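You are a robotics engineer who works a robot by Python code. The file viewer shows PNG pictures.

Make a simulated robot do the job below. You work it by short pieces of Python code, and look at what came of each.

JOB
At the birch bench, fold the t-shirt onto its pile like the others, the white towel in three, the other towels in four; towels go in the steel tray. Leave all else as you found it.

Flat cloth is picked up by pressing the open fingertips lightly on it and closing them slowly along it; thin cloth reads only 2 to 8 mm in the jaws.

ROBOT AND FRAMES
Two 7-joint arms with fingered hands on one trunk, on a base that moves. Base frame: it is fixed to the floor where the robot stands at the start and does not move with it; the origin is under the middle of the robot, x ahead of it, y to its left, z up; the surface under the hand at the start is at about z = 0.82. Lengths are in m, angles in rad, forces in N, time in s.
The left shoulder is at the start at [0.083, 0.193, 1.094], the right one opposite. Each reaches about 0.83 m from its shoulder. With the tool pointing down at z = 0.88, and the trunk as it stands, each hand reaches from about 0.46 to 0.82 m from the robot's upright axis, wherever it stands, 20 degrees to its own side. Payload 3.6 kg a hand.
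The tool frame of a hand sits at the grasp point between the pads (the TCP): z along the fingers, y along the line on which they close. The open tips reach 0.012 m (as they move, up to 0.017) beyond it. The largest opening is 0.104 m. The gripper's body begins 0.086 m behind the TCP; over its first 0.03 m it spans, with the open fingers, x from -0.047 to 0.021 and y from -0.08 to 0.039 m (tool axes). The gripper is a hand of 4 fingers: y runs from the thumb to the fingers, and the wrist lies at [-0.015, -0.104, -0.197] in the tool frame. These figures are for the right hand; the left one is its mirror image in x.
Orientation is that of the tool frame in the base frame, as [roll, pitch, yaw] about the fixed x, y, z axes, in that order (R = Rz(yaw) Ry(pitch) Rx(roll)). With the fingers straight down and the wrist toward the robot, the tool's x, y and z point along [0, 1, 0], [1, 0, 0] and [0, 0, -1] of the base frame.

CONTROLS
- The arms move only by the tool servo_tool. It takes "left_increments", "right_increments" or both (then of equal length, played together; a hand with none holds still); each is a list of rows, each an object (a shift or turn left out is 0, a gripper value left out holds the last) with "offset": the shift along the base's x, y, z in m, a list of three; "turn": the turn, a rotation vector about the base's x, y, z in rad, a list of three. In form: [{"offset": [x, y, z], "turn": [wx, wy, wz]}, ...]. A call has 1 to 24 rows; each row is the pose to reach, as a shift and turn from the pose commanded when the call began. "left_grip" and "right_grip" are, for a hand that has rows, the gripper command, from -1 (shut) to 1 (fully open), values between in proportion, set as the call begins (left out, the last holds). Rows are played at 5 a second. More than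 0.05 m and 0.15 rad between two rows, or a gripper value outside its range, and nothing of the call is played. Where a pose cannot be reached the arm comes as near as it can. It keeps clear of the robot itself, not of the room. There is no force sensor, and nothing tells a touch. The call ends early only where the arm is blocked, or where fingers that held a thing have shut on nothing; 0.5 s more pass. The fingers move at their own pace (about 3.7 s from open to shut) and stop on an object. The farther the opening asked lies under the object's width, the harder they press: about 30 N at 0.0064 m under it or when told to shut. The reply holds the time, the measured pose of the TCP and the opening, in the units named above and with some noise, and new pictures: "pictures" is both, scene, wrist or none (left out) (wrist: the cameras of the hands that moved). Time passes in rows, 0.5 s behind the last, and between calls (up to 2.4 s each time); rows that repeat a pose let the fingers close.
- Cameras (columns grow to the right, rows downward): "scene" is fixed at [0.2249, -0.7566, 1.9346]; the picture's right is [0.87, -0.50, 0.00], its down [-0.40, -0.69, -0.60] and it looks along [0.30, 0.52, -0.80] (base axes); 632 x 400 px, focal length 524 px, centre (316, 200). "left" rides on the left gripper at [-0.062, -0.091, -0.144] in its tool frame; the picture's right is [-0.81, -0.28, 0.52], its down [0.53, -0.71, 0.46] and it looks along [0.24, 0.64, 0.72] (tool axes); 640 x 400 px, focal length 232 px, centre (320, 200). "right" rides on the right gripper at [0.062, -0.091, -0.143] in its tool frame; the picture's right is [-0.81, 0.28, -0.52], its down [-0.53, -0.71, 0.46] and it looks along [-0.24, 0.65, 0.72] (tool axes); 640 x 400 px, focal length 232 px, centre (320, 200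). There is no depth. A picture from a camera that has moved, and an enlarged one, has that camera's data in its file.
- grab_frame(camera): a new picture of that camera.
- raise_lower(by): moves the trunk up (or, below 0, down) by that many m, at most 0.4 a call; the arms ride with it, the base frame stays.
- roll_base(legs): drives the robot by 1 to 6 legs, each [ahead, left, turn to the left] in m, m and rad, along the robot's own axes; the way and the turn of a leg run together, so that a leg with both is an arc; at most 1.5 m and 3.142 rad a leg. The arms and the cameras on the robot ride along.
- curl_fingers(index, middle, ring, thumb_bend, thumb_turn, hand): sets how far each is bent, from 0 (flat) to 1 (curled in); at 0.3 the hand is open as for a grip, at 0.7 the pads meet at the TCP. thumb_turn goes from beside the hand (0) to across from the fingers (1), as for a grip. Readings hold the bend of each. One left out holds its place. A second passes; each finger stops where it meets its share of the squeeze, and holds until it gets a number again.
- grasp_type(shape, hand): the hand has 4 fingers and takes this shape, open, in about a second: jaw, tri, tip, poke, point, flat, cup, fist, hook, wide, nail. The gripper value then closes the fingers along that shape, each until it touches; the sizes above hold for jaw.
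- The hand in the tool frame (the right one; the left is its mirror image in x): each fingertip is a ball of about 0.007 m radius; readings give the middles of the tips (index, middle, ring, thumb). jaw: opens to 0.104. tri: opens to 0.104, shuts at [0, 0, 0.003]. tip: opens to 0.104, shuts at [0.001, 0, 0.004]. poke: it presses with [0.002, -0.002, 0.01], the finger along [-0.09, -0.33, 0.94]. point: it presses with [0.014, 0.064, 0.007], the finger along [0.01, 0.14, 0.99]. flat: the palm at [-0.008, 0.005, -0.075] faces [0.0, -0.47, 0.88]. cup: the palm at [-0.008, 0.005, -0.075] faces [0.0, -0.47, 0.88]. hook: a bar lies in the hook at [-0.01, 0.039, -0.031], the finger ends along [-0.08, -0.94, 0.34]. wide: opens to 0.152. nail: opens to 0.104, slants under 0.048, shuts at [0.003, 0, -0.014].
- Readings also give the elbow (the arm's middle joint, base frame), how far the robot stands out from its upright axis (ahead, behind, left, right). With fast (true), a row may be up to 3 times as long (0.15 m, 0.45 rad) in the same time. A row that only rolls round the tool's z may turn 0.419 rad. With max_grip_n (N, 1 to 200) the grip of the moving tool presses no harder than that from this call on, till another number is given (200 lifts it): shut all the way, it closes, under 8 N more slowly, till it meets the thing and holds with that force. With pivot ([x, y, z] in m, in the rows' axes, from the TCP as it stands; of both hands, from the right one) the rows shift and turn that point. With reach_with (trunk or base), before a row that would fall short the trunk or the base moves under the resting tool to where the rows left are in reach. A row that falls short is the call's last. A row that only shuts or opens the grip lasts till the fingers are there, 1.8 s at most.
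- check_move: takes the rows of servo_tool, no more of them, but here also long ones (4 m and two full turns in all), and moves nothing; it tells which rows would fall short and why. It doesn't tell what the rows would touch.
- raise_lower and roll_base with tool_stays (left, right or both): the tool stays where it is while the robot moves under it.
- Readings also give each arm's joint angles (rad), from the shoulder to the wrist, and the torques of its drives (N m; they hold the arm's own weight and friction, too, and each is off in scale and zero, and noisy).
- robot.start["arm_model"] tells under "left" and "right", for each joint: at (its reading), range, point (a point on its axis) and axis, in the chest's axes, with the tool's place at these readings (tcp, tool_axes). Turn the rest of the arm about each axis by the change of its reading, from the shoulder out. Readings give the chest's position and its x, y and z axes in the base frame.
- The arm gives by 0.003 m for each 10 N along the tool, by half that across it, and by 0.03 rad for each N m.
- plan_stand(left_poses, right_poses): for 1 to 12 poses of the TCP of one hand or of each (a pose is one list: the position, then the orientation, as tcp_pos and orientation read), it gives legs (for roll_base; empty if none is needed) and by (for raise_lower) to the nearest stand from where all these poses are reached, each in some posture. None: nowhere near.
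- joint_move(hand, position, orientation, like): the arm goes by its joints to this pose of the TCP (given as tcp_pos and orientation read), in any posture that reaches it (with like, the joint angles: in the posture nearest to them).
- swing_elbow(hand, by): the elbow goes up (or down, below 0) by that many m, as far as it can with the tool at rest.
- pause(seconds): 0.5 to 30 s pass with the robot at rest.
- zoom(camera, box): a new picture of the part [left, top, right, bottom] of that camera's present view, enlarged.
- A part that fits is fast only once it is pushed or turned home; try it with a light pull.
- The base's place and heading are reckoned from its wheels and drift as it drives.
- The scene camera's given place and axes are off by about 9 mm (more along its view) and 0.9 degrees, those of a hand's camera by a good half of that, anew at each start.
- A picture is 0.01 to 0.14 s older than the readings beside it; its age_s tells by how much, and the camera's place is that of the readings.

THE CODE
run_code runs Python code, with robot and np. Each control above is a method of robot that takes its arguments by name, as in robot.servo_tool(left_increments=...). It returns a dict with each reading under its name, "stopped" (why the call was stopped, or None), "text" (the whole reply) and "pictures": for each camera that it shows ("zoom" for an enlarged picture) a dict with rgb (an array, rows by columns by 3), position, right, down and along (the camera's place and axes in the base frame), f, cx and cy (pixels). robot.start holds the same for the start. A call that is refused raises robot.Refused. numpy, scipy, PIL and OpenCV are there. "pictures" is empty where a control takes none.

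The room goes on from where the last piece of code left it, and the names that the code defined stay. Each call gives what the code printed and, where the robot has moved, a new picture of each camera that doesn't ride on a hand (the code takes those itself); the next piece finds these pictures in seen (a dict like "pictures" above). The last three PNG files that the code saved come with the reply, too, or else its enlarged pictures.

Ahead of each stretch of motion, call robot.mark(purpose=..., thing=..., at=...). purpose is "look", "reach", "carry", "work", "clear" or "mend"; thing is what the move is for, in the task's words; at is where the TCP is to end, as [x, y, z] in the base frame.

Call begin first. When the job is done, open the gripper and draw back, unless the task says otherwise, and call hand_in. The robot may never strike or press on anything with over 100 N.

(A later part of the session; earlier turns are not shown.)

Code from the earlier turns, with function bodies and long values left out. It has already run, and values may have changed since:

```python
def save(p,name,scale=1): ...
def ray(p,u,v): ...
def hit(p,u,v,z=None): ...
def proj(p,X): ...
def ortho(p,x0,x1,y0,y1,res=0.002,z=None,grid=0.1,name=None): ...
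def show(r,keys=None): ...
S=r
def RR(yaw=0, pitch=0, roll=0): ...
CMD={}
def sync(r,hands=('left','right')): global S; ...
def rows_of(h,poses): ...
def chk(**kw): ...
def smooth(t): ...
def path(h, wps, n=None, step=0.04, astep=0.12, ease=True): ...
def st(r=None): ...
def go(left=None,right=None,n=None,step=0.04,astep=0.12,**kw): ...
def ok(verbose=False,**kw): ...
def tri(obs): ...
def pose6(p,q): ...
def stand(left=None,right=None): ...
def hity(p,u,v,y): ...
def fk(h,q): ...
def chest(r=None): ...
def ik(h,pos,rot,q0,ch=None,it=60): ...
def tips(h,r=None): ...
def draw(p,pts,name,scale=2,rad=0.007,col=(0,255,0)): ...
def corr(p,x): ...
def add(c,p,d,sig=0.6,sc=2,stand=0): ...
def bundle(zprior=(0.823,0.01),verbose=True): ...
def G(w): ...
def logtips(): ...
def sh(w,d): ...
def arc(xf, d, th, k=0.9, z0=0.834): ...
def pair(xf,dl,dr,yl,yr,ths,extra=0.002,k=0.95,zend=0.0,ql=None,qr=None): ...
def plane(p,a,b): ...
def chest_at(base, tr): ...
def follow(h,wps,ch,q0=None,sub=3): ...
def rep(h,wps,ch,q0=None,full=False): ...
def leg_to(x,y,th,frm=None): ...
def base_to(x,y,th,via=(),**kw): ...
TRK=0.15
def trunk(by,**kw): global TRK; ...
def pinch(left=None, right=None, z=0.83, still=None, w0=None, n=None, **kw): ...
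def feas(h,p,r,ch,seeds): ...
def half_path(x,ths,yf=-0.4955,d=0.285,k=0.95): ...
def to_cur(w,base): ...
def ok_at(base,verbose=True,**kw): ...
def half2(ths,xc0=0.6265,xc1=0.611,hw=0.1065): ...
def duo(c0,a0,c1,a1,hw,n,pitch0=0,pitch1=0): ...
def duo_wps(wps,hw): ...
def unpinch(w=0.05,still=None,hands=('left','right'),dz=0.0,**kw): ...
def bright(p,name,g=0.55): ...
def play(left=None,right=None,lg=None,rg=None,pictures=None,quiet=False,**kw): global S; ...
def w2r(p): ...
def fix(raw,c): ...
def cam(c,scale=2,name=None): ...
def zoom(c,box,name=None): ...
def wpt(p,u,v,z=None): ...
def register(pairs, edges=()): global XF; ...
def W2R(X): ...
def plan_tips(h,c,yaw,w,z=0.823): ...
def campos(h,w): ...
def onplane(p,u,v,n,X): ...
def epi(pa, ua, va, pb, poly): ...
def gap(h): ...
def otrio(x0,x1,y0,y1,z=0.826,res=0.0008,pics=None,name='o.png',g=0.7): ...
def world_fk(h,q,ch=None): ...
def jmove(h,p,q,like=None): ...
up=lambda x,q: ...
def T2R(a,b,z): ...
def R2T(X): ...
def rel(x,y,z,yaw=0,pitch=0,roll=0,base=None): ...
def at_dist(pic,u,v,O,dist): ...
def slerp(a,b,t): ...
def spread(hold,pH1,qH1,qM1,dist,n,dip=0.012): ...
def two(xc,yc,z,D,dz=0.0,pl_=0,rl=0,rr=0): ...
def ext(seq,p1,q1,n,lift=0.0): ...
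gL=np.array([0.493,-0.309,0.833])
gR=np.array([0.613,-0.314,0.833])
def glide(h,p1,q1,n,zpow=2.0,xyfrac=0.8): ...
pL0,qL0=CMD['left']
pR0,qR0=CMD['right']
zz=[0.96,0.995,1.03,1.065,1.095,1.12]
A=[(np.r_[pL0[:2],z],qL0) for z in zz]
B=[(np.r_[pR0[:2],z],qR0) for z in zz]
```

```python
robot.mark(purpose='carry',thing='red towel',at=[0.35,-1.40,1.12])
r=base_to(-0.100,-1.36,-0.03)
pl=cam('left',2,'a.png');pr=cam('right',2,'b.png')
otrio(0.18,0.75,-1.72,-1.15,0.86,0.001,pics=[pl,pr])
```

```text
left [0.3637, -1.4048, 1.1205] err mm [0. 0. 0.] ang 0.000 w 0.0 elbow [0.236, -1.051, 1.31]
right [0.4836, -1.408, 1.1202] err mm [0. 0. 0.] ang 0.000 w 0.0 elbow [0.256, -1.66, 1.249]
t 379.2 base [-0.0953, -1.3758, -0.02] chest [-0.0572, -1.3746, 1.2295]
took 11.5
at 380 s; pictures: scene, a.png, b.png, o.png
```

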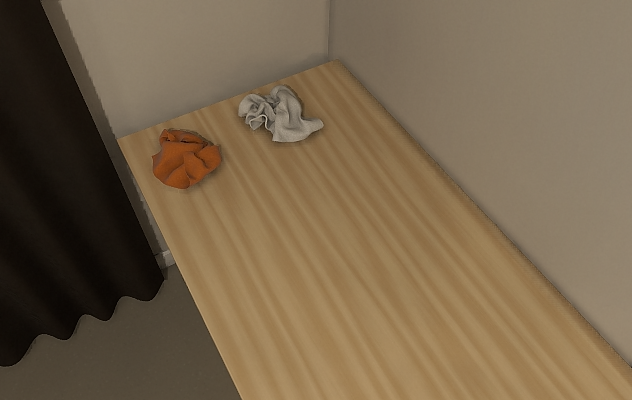

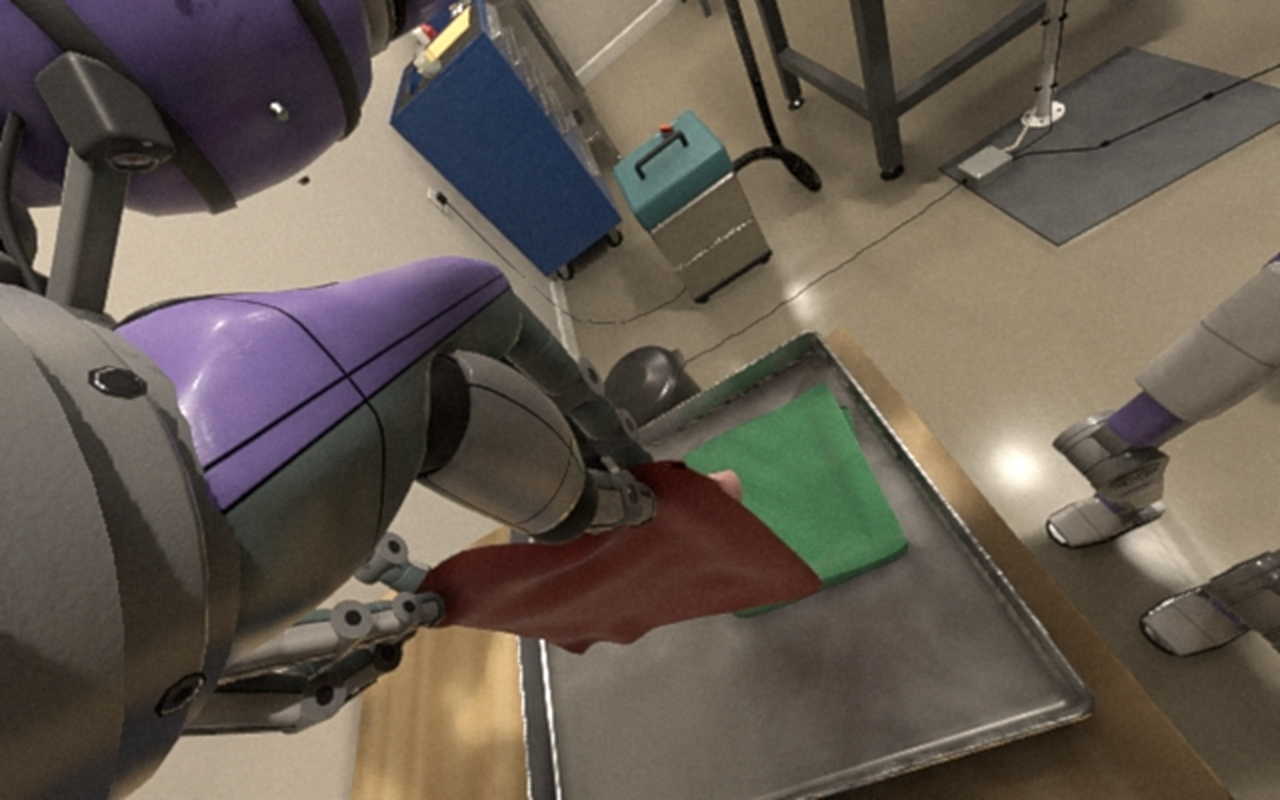

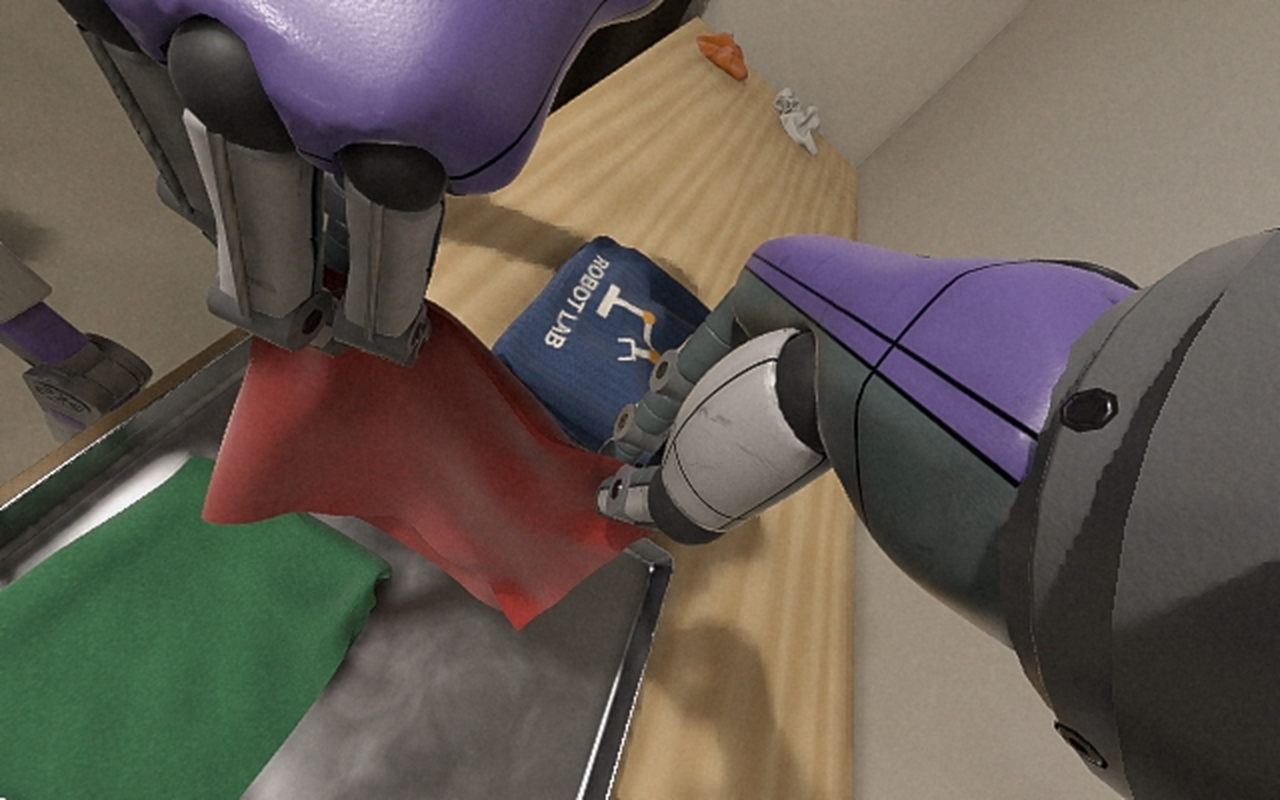

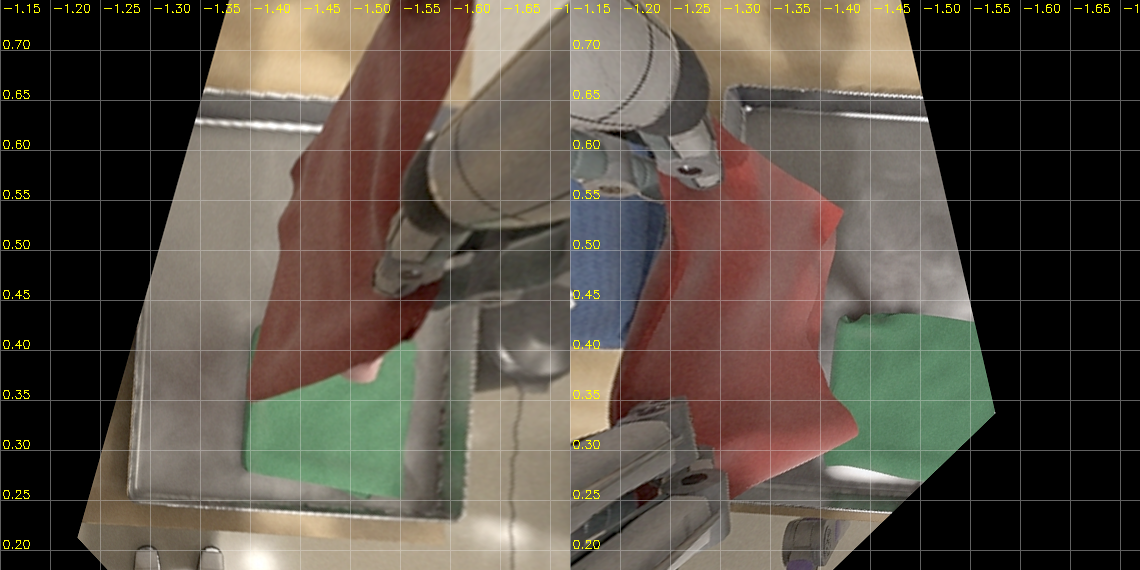

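```python
for u,v in[(1092,712),(813,333)]: print('rim',hit(pl,u/2,v/2,0.86).round(3))
print('rim',hit(pr,672/2,563/2,0.86).round(3))
TO=np.array([0.257,-1.285]);TH=-0.063
for p,u,v in[(pl,908,545),(pl,826,383),(pl,686,456),(pl,737,616),(pr,193,456),(pr,389,570)]:
    X=hit(p,u/2,v/2,0.833); print(X.round(3),np.round(R2T(X),3))
otrio(0.18,0.55,-1.68,-1.25,0.833,0.0007,pics=[pl,pr])
```

```text
rim [ 0.254 -1.278  0.86 ]
rim [ 0.231 -1.607  0.86 ]
rim [ 0.663 -1.312  0.86 ]
[ 0.278 -1.402  0.833] [0.029 0.115]
[ 0.249 -1.566  0.833] [0.009 0.281]
[ 0.412 -1.581  0.833] [0.173 0.286]
[ 0.431 -1.414  0.833] [0.182 0.117]
[ 0.275 -1.4    0.833] [0.025 0.113]
[ 0.432 -1.416  0.833] [0.183 0.12 ]
at 380 s; pictures: o.png
```

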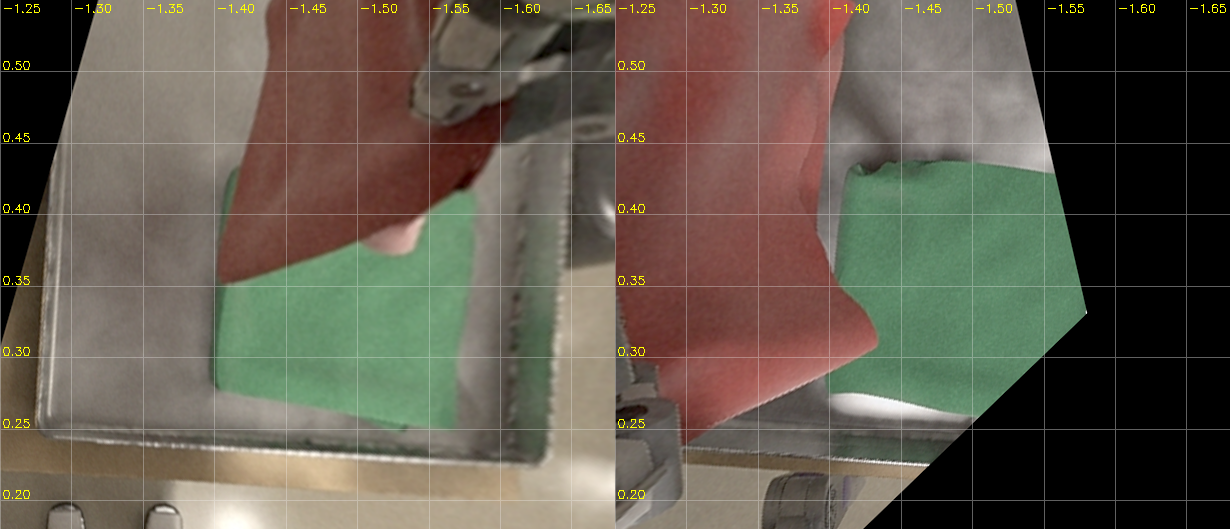

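```python
def facing(aL,D,b,z,yaw=None):
    y=np.degrees(TH) if yaw is None else yaw
    return (T2R(aL,b,z),RR(y-90)),(T2R(aL+D,b,z),RR(y+90))
def seq2(W,n=None,step=0.04):
    L=[w[0] for w in W];R_=[w[1] for w in W]
    n=n or max(len(path('left',L,step=step)),len(path('right',R_,step=step)))
    return path('left',L,n,step),path('right',R_,n,step)
D=float(np.linalg.norm(CMD['left'][0]-CMD['right'][0]));print(D)
W1=[facing(0.07,D,0.27,1.10),facing(0.043,D,0.385,1.065),facing(0.041,D,0.415,1.02),facing(0.041,D,0.40,0.965)]
A,B=seq2(W1,step=0.038);print(len(A),ok(True,left=A,right=B))
W2=W1+[facing(0.041,D,0.33,0.93),facing(0.041,D,0.25,0.895),facing(0.041,D,0.148,0.866)]
A2,B2=seq2(W2,n=22);print(ok(True,left=A2,right=B2))
print(rep('left',A2,chest()));print(rep('right',B2,chest()))
```

```text
0.11994306982898173
11 True
True
ok ok ok ok ok ok ok ok ok ok ok ok ok ok ok ok ok ok ok ok ok ok
ok ok ok ok ok ok ok ok ok ok ok ok ok ok ok ok ok ok ok ok ok ok
at 381 s; pictures: scene
```

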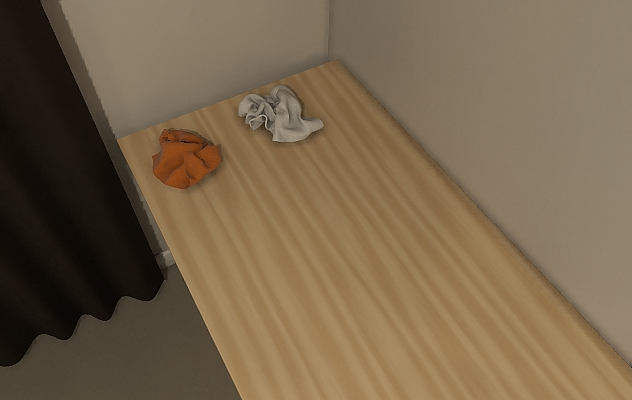

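```python
for b,z in[(0.375,0.95),(0.345,0.936),(0.315,0.923),(0.285,0.91),(0.255,0.898),(0.225,0.887),(0.195,0.878),(0.168,0.871),(0.148,0.867)]:
    l,r_=facing(0.041,D,b,z);A.append(l);B.append(r_)
if ok(True,left=A,right=B):
    robot.mark(purpose='carry',thing='red towel',at=[float(x) for x in A[-1][0]])
    r=play(A,B); print(gap('left'),gap('right'))
    pl=cam('left',2,'a.png');pr=cam('right',2,'b.png')
    otrio(0.18,0.55,-1.68,-1.25,0.845,0.0007,pics=[pl,pr])
```

```text
left [0.2893, -1.4353, 0.8669] err mm [ 0.7 -0.  -0.1] ang 0.004 w 0.0 elbow [0.237, -1.059, 1.123]
right [0.4088, -1.4433, 0.8671] err mm [ 0.5 -0.5  0.1] ang 0.005 w 0.0 elbow [0.204, -1.734, 1.123]
t 385.0 base [-0.0952, -1.3759, -0.02] chest [-0.0565, -1.3749, 1.2292]
[0.0161 0.0179 0.0149 0.0144] [0.0156 0.0192 0.0148 0.0147]
at 385 s; pictures: scene, a.png, b.png, o.png
```

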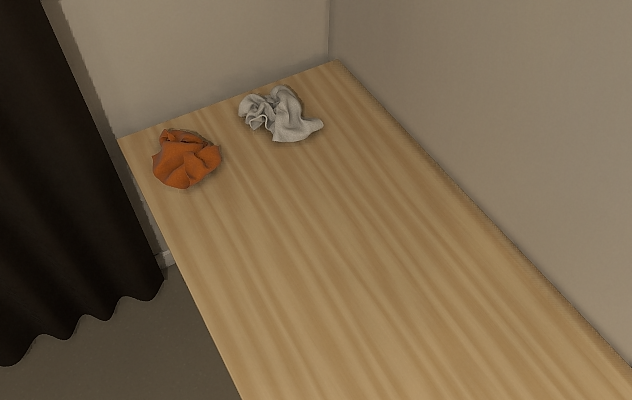

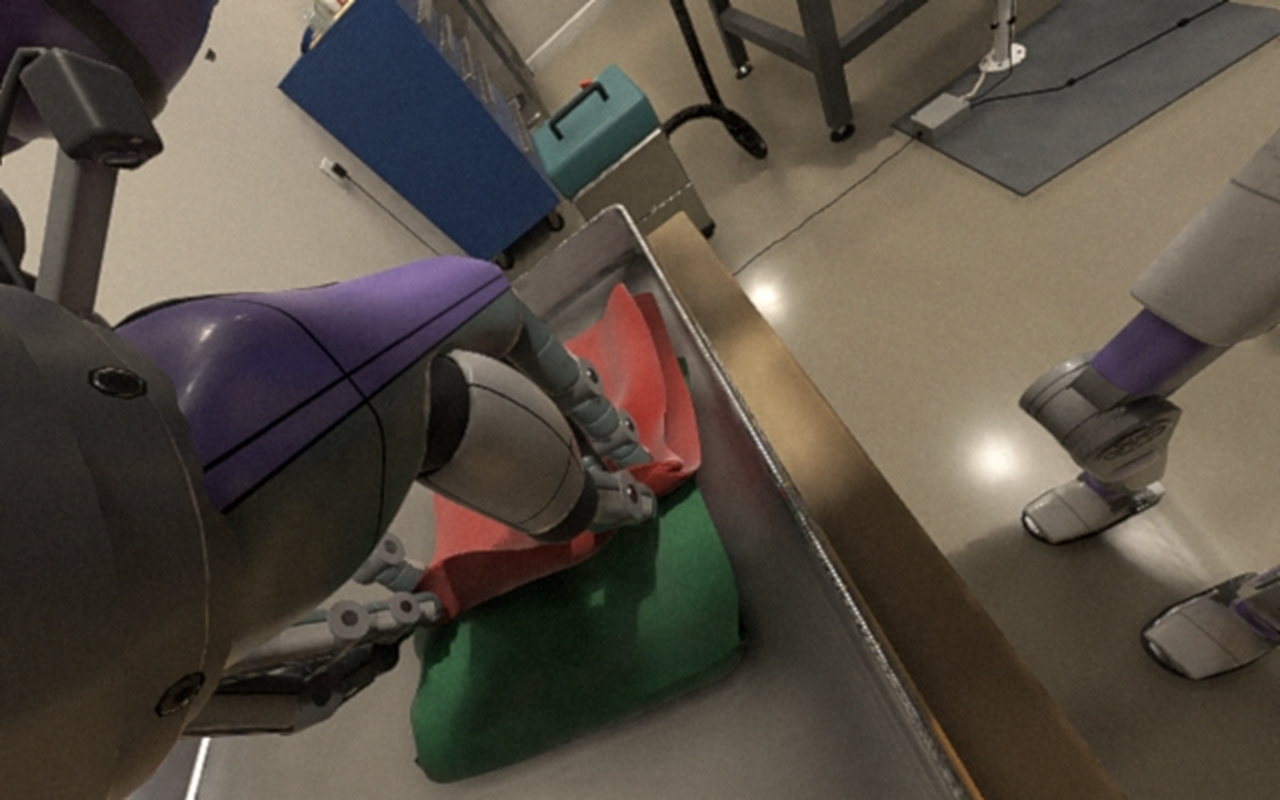

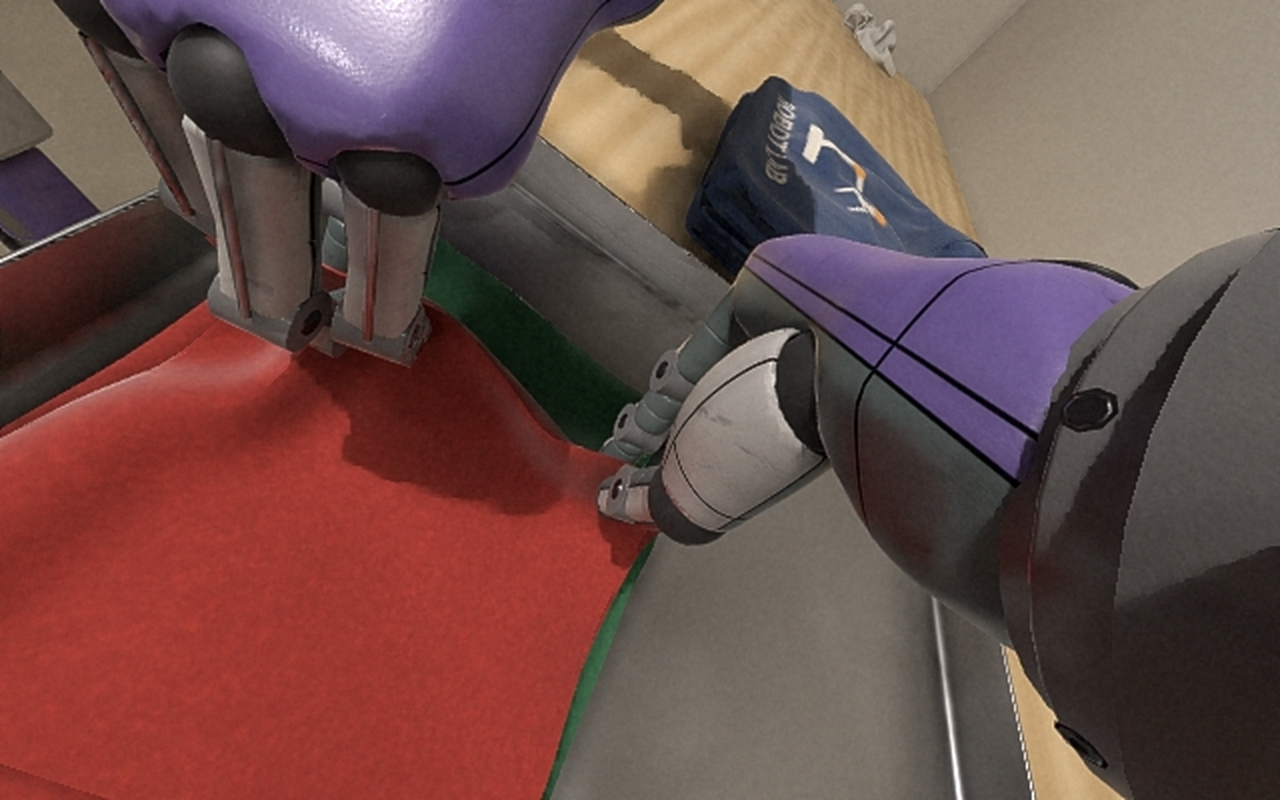

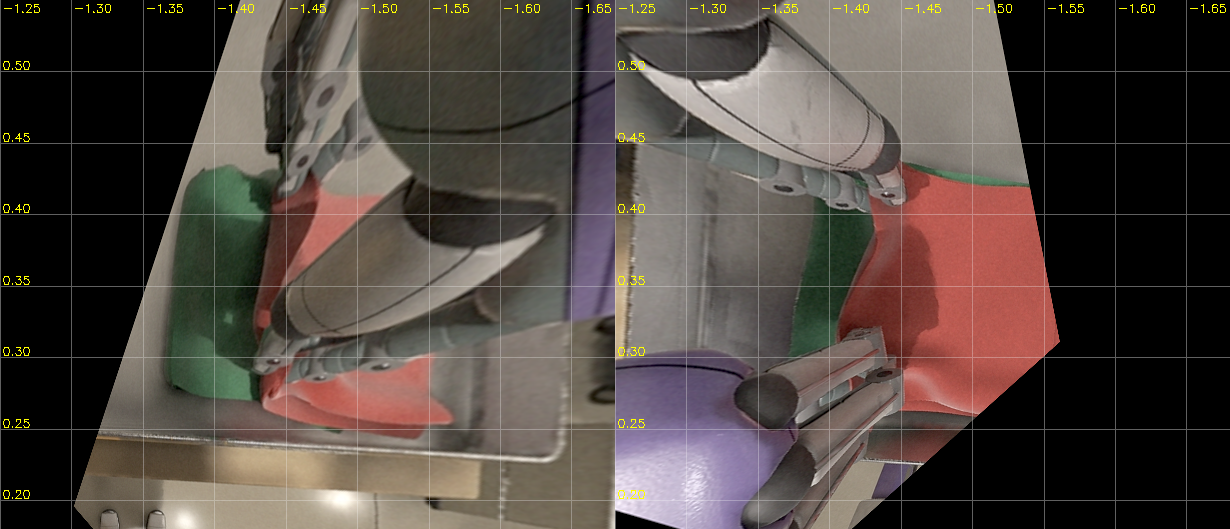

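```python
s=[.003,.006,.012,.021,.031,.041,.049,.053,.053,.045]
zz=[.864,.861,.859,.859,.859,.860,.863,.872,.89,.92]
A=[];B=[]
for a,z in zip(s,zz):
    l,r_=facing(0.041,D,0.148-a,z);A.append(l);B.append(r_)
ext(A,T2R(0.10,0.03,1.0),RR(np.degrees(TH)-58),5); ext(B,T2R(0.20,0.20,1.0),RR(np.degrees(TH)+62),5)
if ok(True,left=A,right=B):
    robot.mark(purpose='clear',thing='red towel',at=[float(x) for x in A[-1][0]])
    r=play(A,B,lg=G(0.035),rg=G(0.035))
    pl=cam('left',2,'a.png');pr=cam('right',2,'b.png')
    otrio(0.18,0.55,-1.68,-1.25,0.845,0.0007,pics=[pl,pr])
```

```text
left [0.3562, -1.3215, 0.9996] err mm [ 1.3 -0.3 -0.4] ang 0.001 w 0.0362 elbow [0.189, -0.964, 1.201]
right [0.4445, -1.4973, 0.9995] err mm [ 0.5 -0.1 -0.5] ang 0.006 w 0.0338 elbow [0.183, -1.784, 1.196]
t 388.7 base [-0.0952, -1.376, -0.02] chest [-0.0568, -1.3751, 1.2304]
at 389 s; pictures: scene, a.png, b.png, o.png
```

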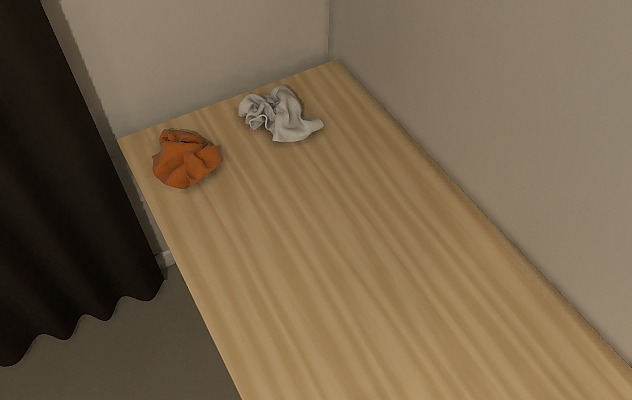

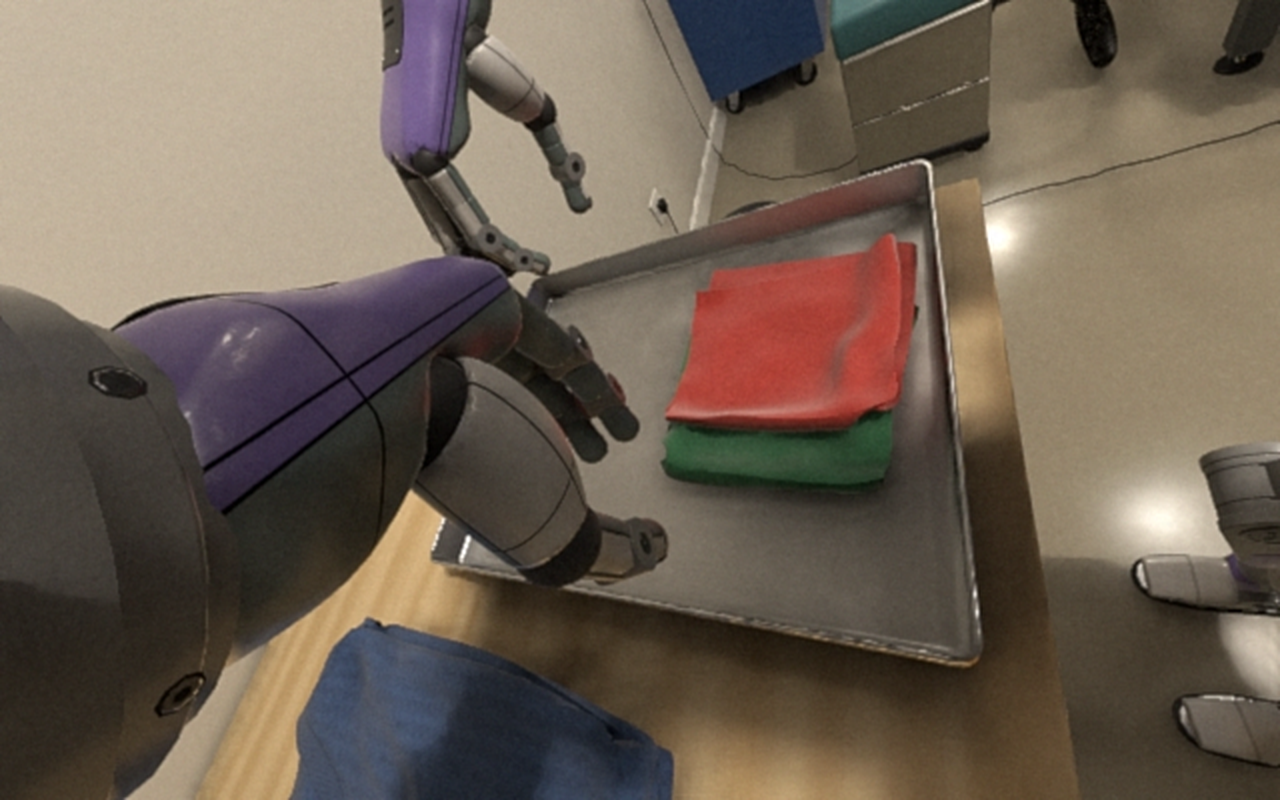

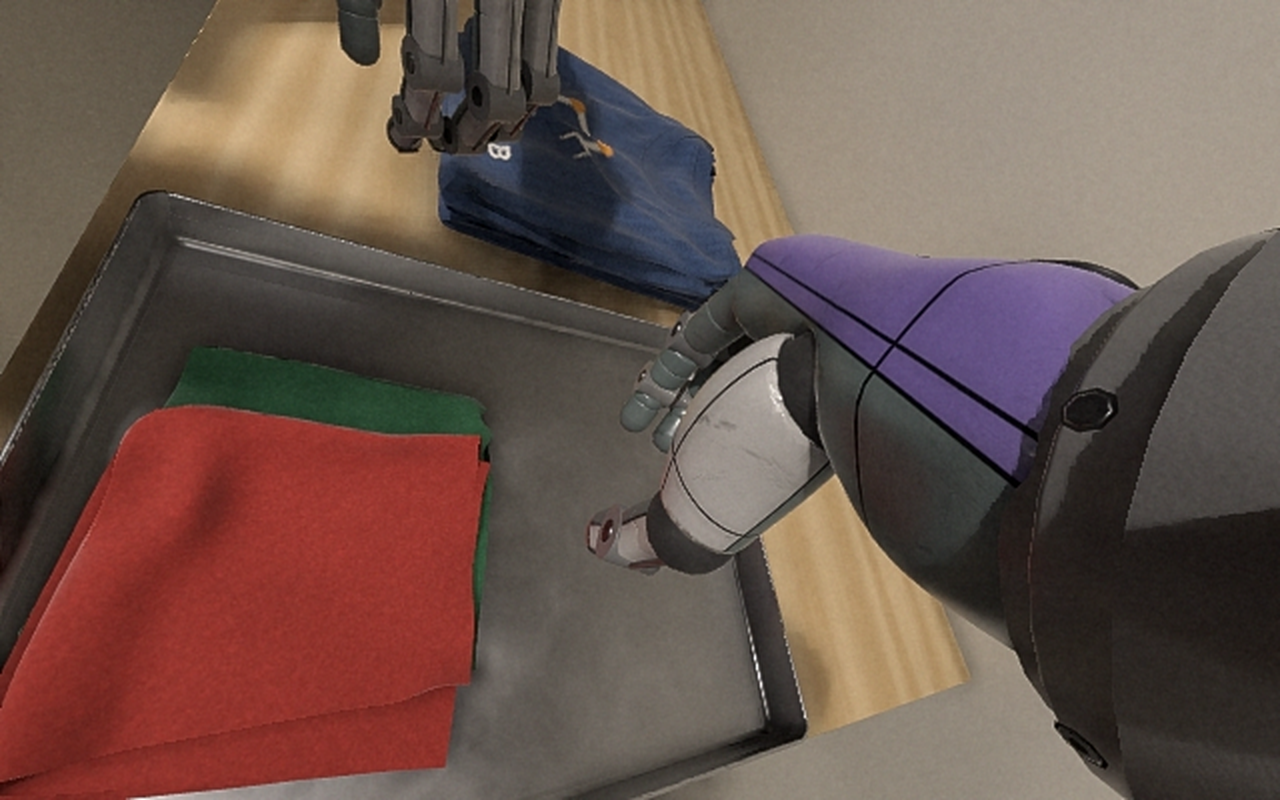

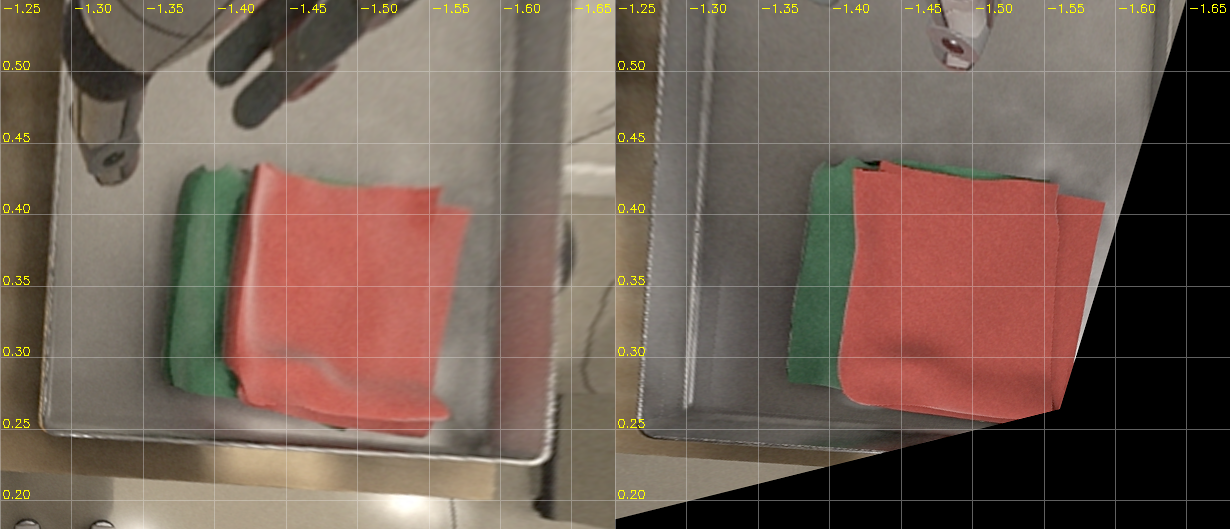

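```python
z1=zoom('right',[0,190,280,400]); bright(z1,'a.png',0.6)
z2=zoom('left',[320,100,480,260]); bright(z2,'b.png',0.6)
print(tri([(pl,696/2,293/2),(pr,470/2,683/2)]),tri([(pl,714/2,271/2),(pr,444/2,767/2)]),tri([(pl,666/2,417/2),(pr,479/2,436/2)]))
```

```text
(array([ 0.4216, -1.56  ,  0.8423]), [array([-0.2,  0.1]), array([-0.3,  0.2])]) (array([ 0.4112, -1.5951,  0.8292]), [array([ 0., -0.]), array([ 0., -0.])]) (array([ 0.4271, -1.4233,  0.859 ]), [array([-0.3,  0.1]), array([-0.4,  0.1])])
at 389 s; pictures: a.png, b.png
```

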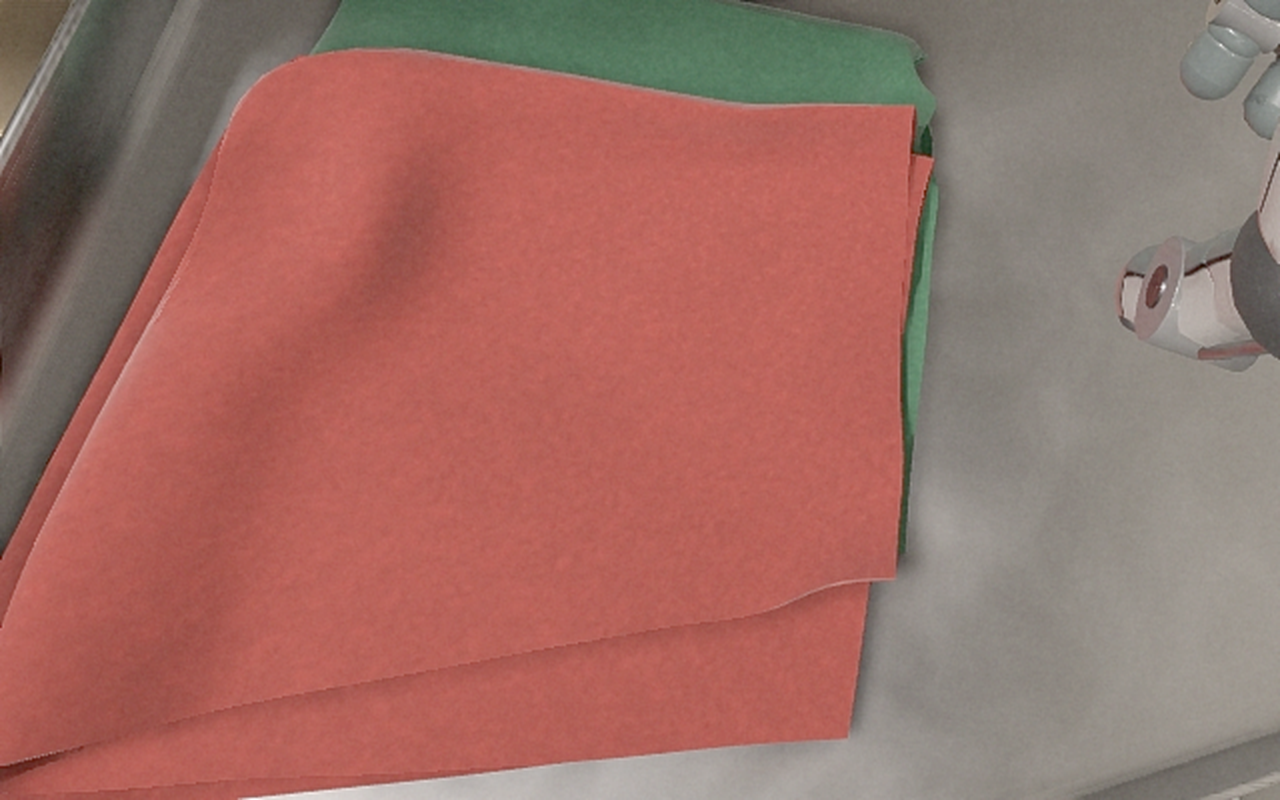

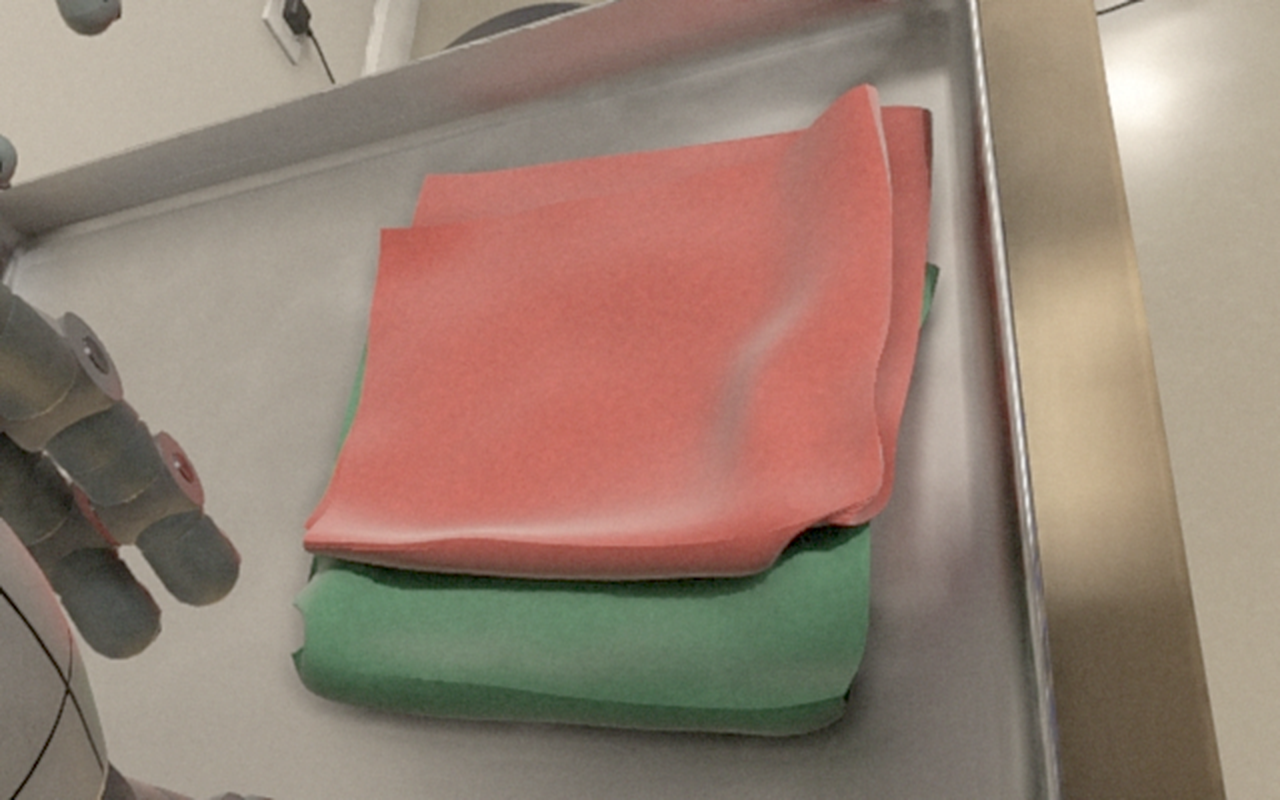

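```python
ZO1=zoom('scene',[135,118,240,196]); bright(ZO1,'a.png',0.6)
ZW1=zoom('scene',[228,78,333,150]); bright(ZW1,'b.png',0.75)
z1=zoom('right',[390,0,470,50]); bright(z1,'c.png',0.7)
```

```text
at 389 s; pictures: a.png, b.png, c.png
```

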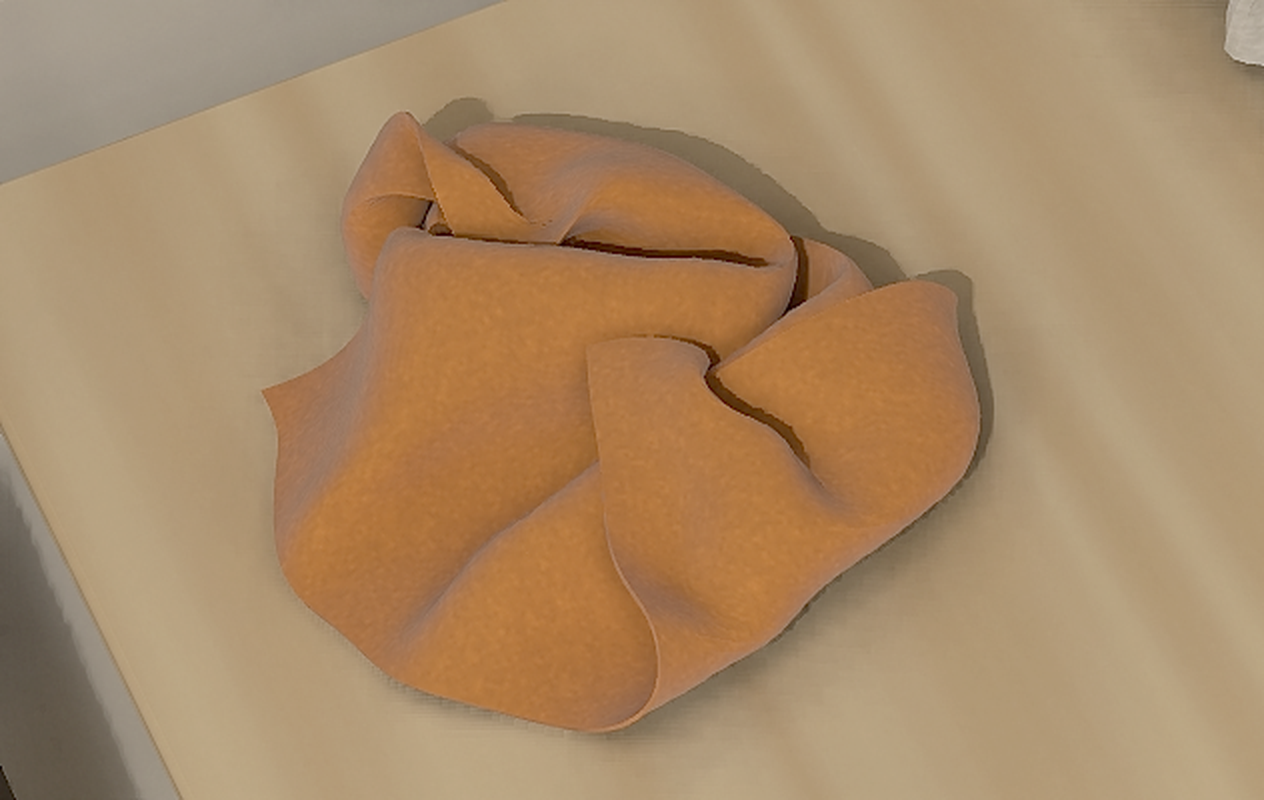

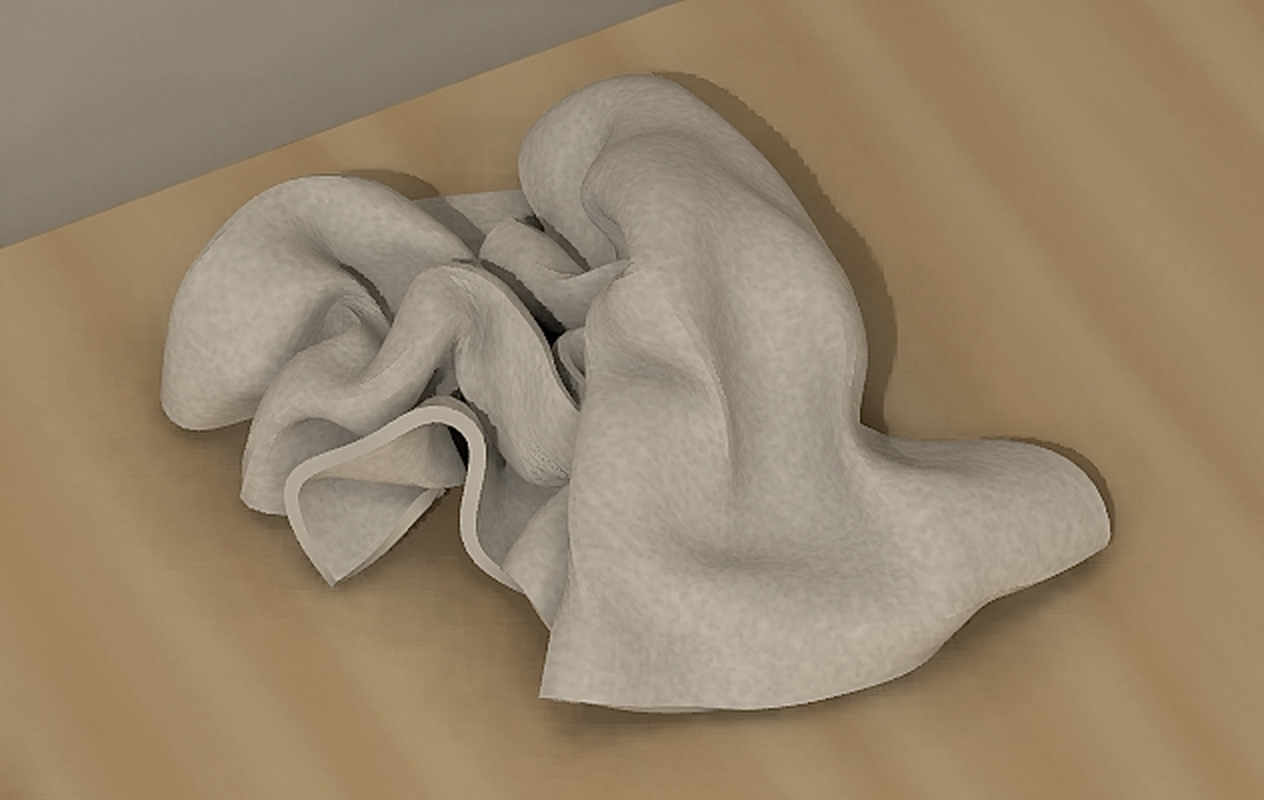

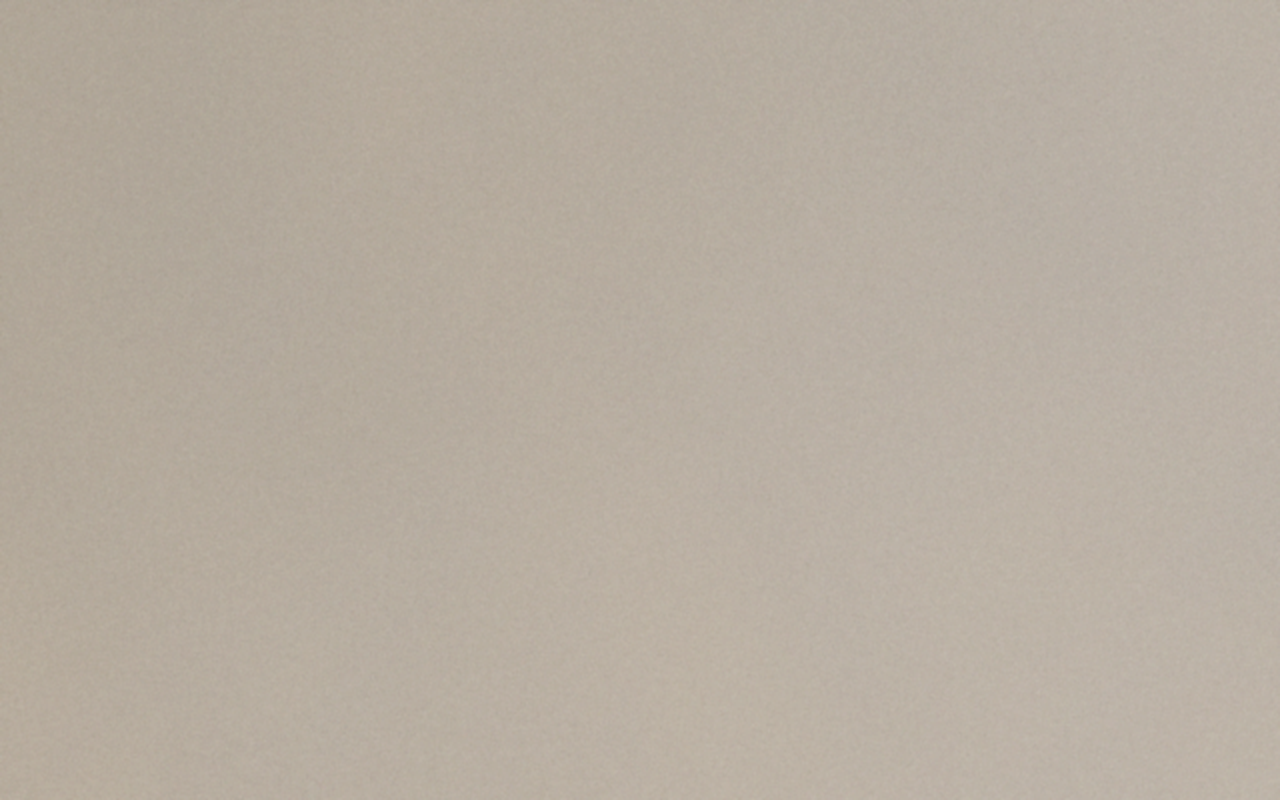

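```python
for u,v,z in[(263,391,0.823),(277,440,0.825),(275,540,0.825),(350,342,0.828),(587,347,0.86),(400,680,0.823),(610,730,0.825)]: print(u,v,wpt(ZO1,u,v,z).round(3))
print(S['left_joint angles'],S['right_joint angles'],TRK)
for base in[(0.03,-0.28,-0.03),(0.02,-0.22,0.0),(0.0,-0.25,0.15)]:
  for yaw in(15,30):
    b=base
    p0,q0=rel(0.43,0.13,1.02,-15,base=b)
    W=[(p0*(1-t)+np.array([0.35,0.31,0.93])*t,slerp(q0,RR(yaw),t)) for t in np.linspace(0,1,8)]+[(np.array([0.35,0.31,0.83]),RR(yaw))]
    o=follow('left',W,chest_at(b,TRK)); print(b,yaw,[round(e,3) for e,_,_ in o],np.round(o[-2][2],2),np.round(o[-1][2],2),np.round(o[-1][1],2))
```

```text
263 391 [0.339 0.335 0.823]
277 440 [0.336 0.314 0.825]
275 540 [0.323 0.279 0.825]
350 342 [0.366 0.335 0.828]
587 347 [0.416 0.27  0.86 ]
400 680 [0.335 0.218 0.823]
610 730 [0.376 0.172 0.825]
[1.869, 0.888, -1.536, 2.072, 1.395, -0.923, 0.162] [1.843, 0.831, -1.473, 1.667, 1.642, -0.948, -0.26] 0.127
(0.03, -0.28, -0.03) 15 [np.float64(0.0), np.float64(0.0), np.float64(0.0), np.float64(0.0), np.float64(0.0), np.float64(0.0), np.float64(0.0), np.float64(0.0), np.float64(0.0)] [-0.    0.21  1.25] [0.05 0.22 1.22] [ 1.68  1.81 -2.05  1.6   1.52 -0.16  0.14]
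(0.03, -0.28, -0.03) 30 [np.float64(0.0), np.float64(0.0), np.float64(0.0), np.float64(0.0), np.float64(0.0), np.float64(0.0), np.float64(0.0), np.float64(0.0), np.float64(0.0)] [-0.    0.21  1.25] [0.04 0.22 1.22] [ 1.82  1.84 -2.14  1.7   0.73 -0.36  1.09]
(0.02, -0.22, 0.0) 15 [np.float64(0.0), np.float64(0.0), np.float64(0.0), np.float64(0.0), np.float64(0.0), np.float64(0.0), np.float64(0.0), np.float64(0.0), np.float64(0.0)] [-0.02  0.27  1.25] [0.03 0.28 1.22] [ 1.78  1.8  -2.1   1.81  0.74 -0.31  0.91]
(0.02, -0.22, 0.0) 30 [np.float64(0.0), np.float64(0.0), np.float64(0.0), np.float64(0.0), np.float64(0.0), np.float64(0.0), np.float64(0.0), np.float64(0.0), np.float64(0.0)] [-0.01  0.27  1.24] [0.03 0.28 1.22] [ 1.76  1.78 -2.1   1.89  0.46 -0.53  1.41]
(0.0, -0.25, 0.15) 15 [np.float64(0.0), np.float64(0.0), np.float64(0.0), np.float64(0.0), np.float64(0.0), np.float64(0.0), np.float64(0.0), np.float64(0.0), np.float64(0.0)] [-0.03  0.26  1.22] [0.02 0.26 1.2 ] [ 1.59  1.52 -1.83  1.62  1.08 -0.33  0.6 ]
(0.0, -0.25, 0.15) 30 [np.float64(0.0), np.float64(0.0), np.float64(0.0), np.float64(0.0), np.float64(0.0), np.float64(0.0), np.float64(0.0), np.float64(0.0), np.float64(0.0)] [-0.02  0.26  1.22] [0.02 0.26 1.2 ] [ 1.59  1.51 -1.83  1.7   0.68 -0.52  1.2 ]
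at 389 s; pictures: none, as the robot has not moved
```

```python
robot.mark(purpose='reach',thing='orange towel',at=[0.35,0.31,0.83])
r=base_to(0.035,-0.29,-0.035)
pl=cam('left',2,'a.png');pr=cam('right',2,'b.png');ps=cam('scene',2,'c.png')
```

```text
left [0.5059, -0.2204, 0.9998] err mm [0. 0. 0.] ang 0.000 w 0.0362 elbow [0.353, 0.144, 1.201]
right [0.5879, -0.3995, 0.9997] err mm [0. 0. 0.] ang 0.000 w 0.0338 elbow [0.316, -0.676, 1.196]
t 398.9 base [0.0523, -0.2575, -0.061] chest [0.0917, -0.2581, 1.2305]
took 10.199999999999989
at 399 s; pictures: scene, a.png, b.png, c.png
```

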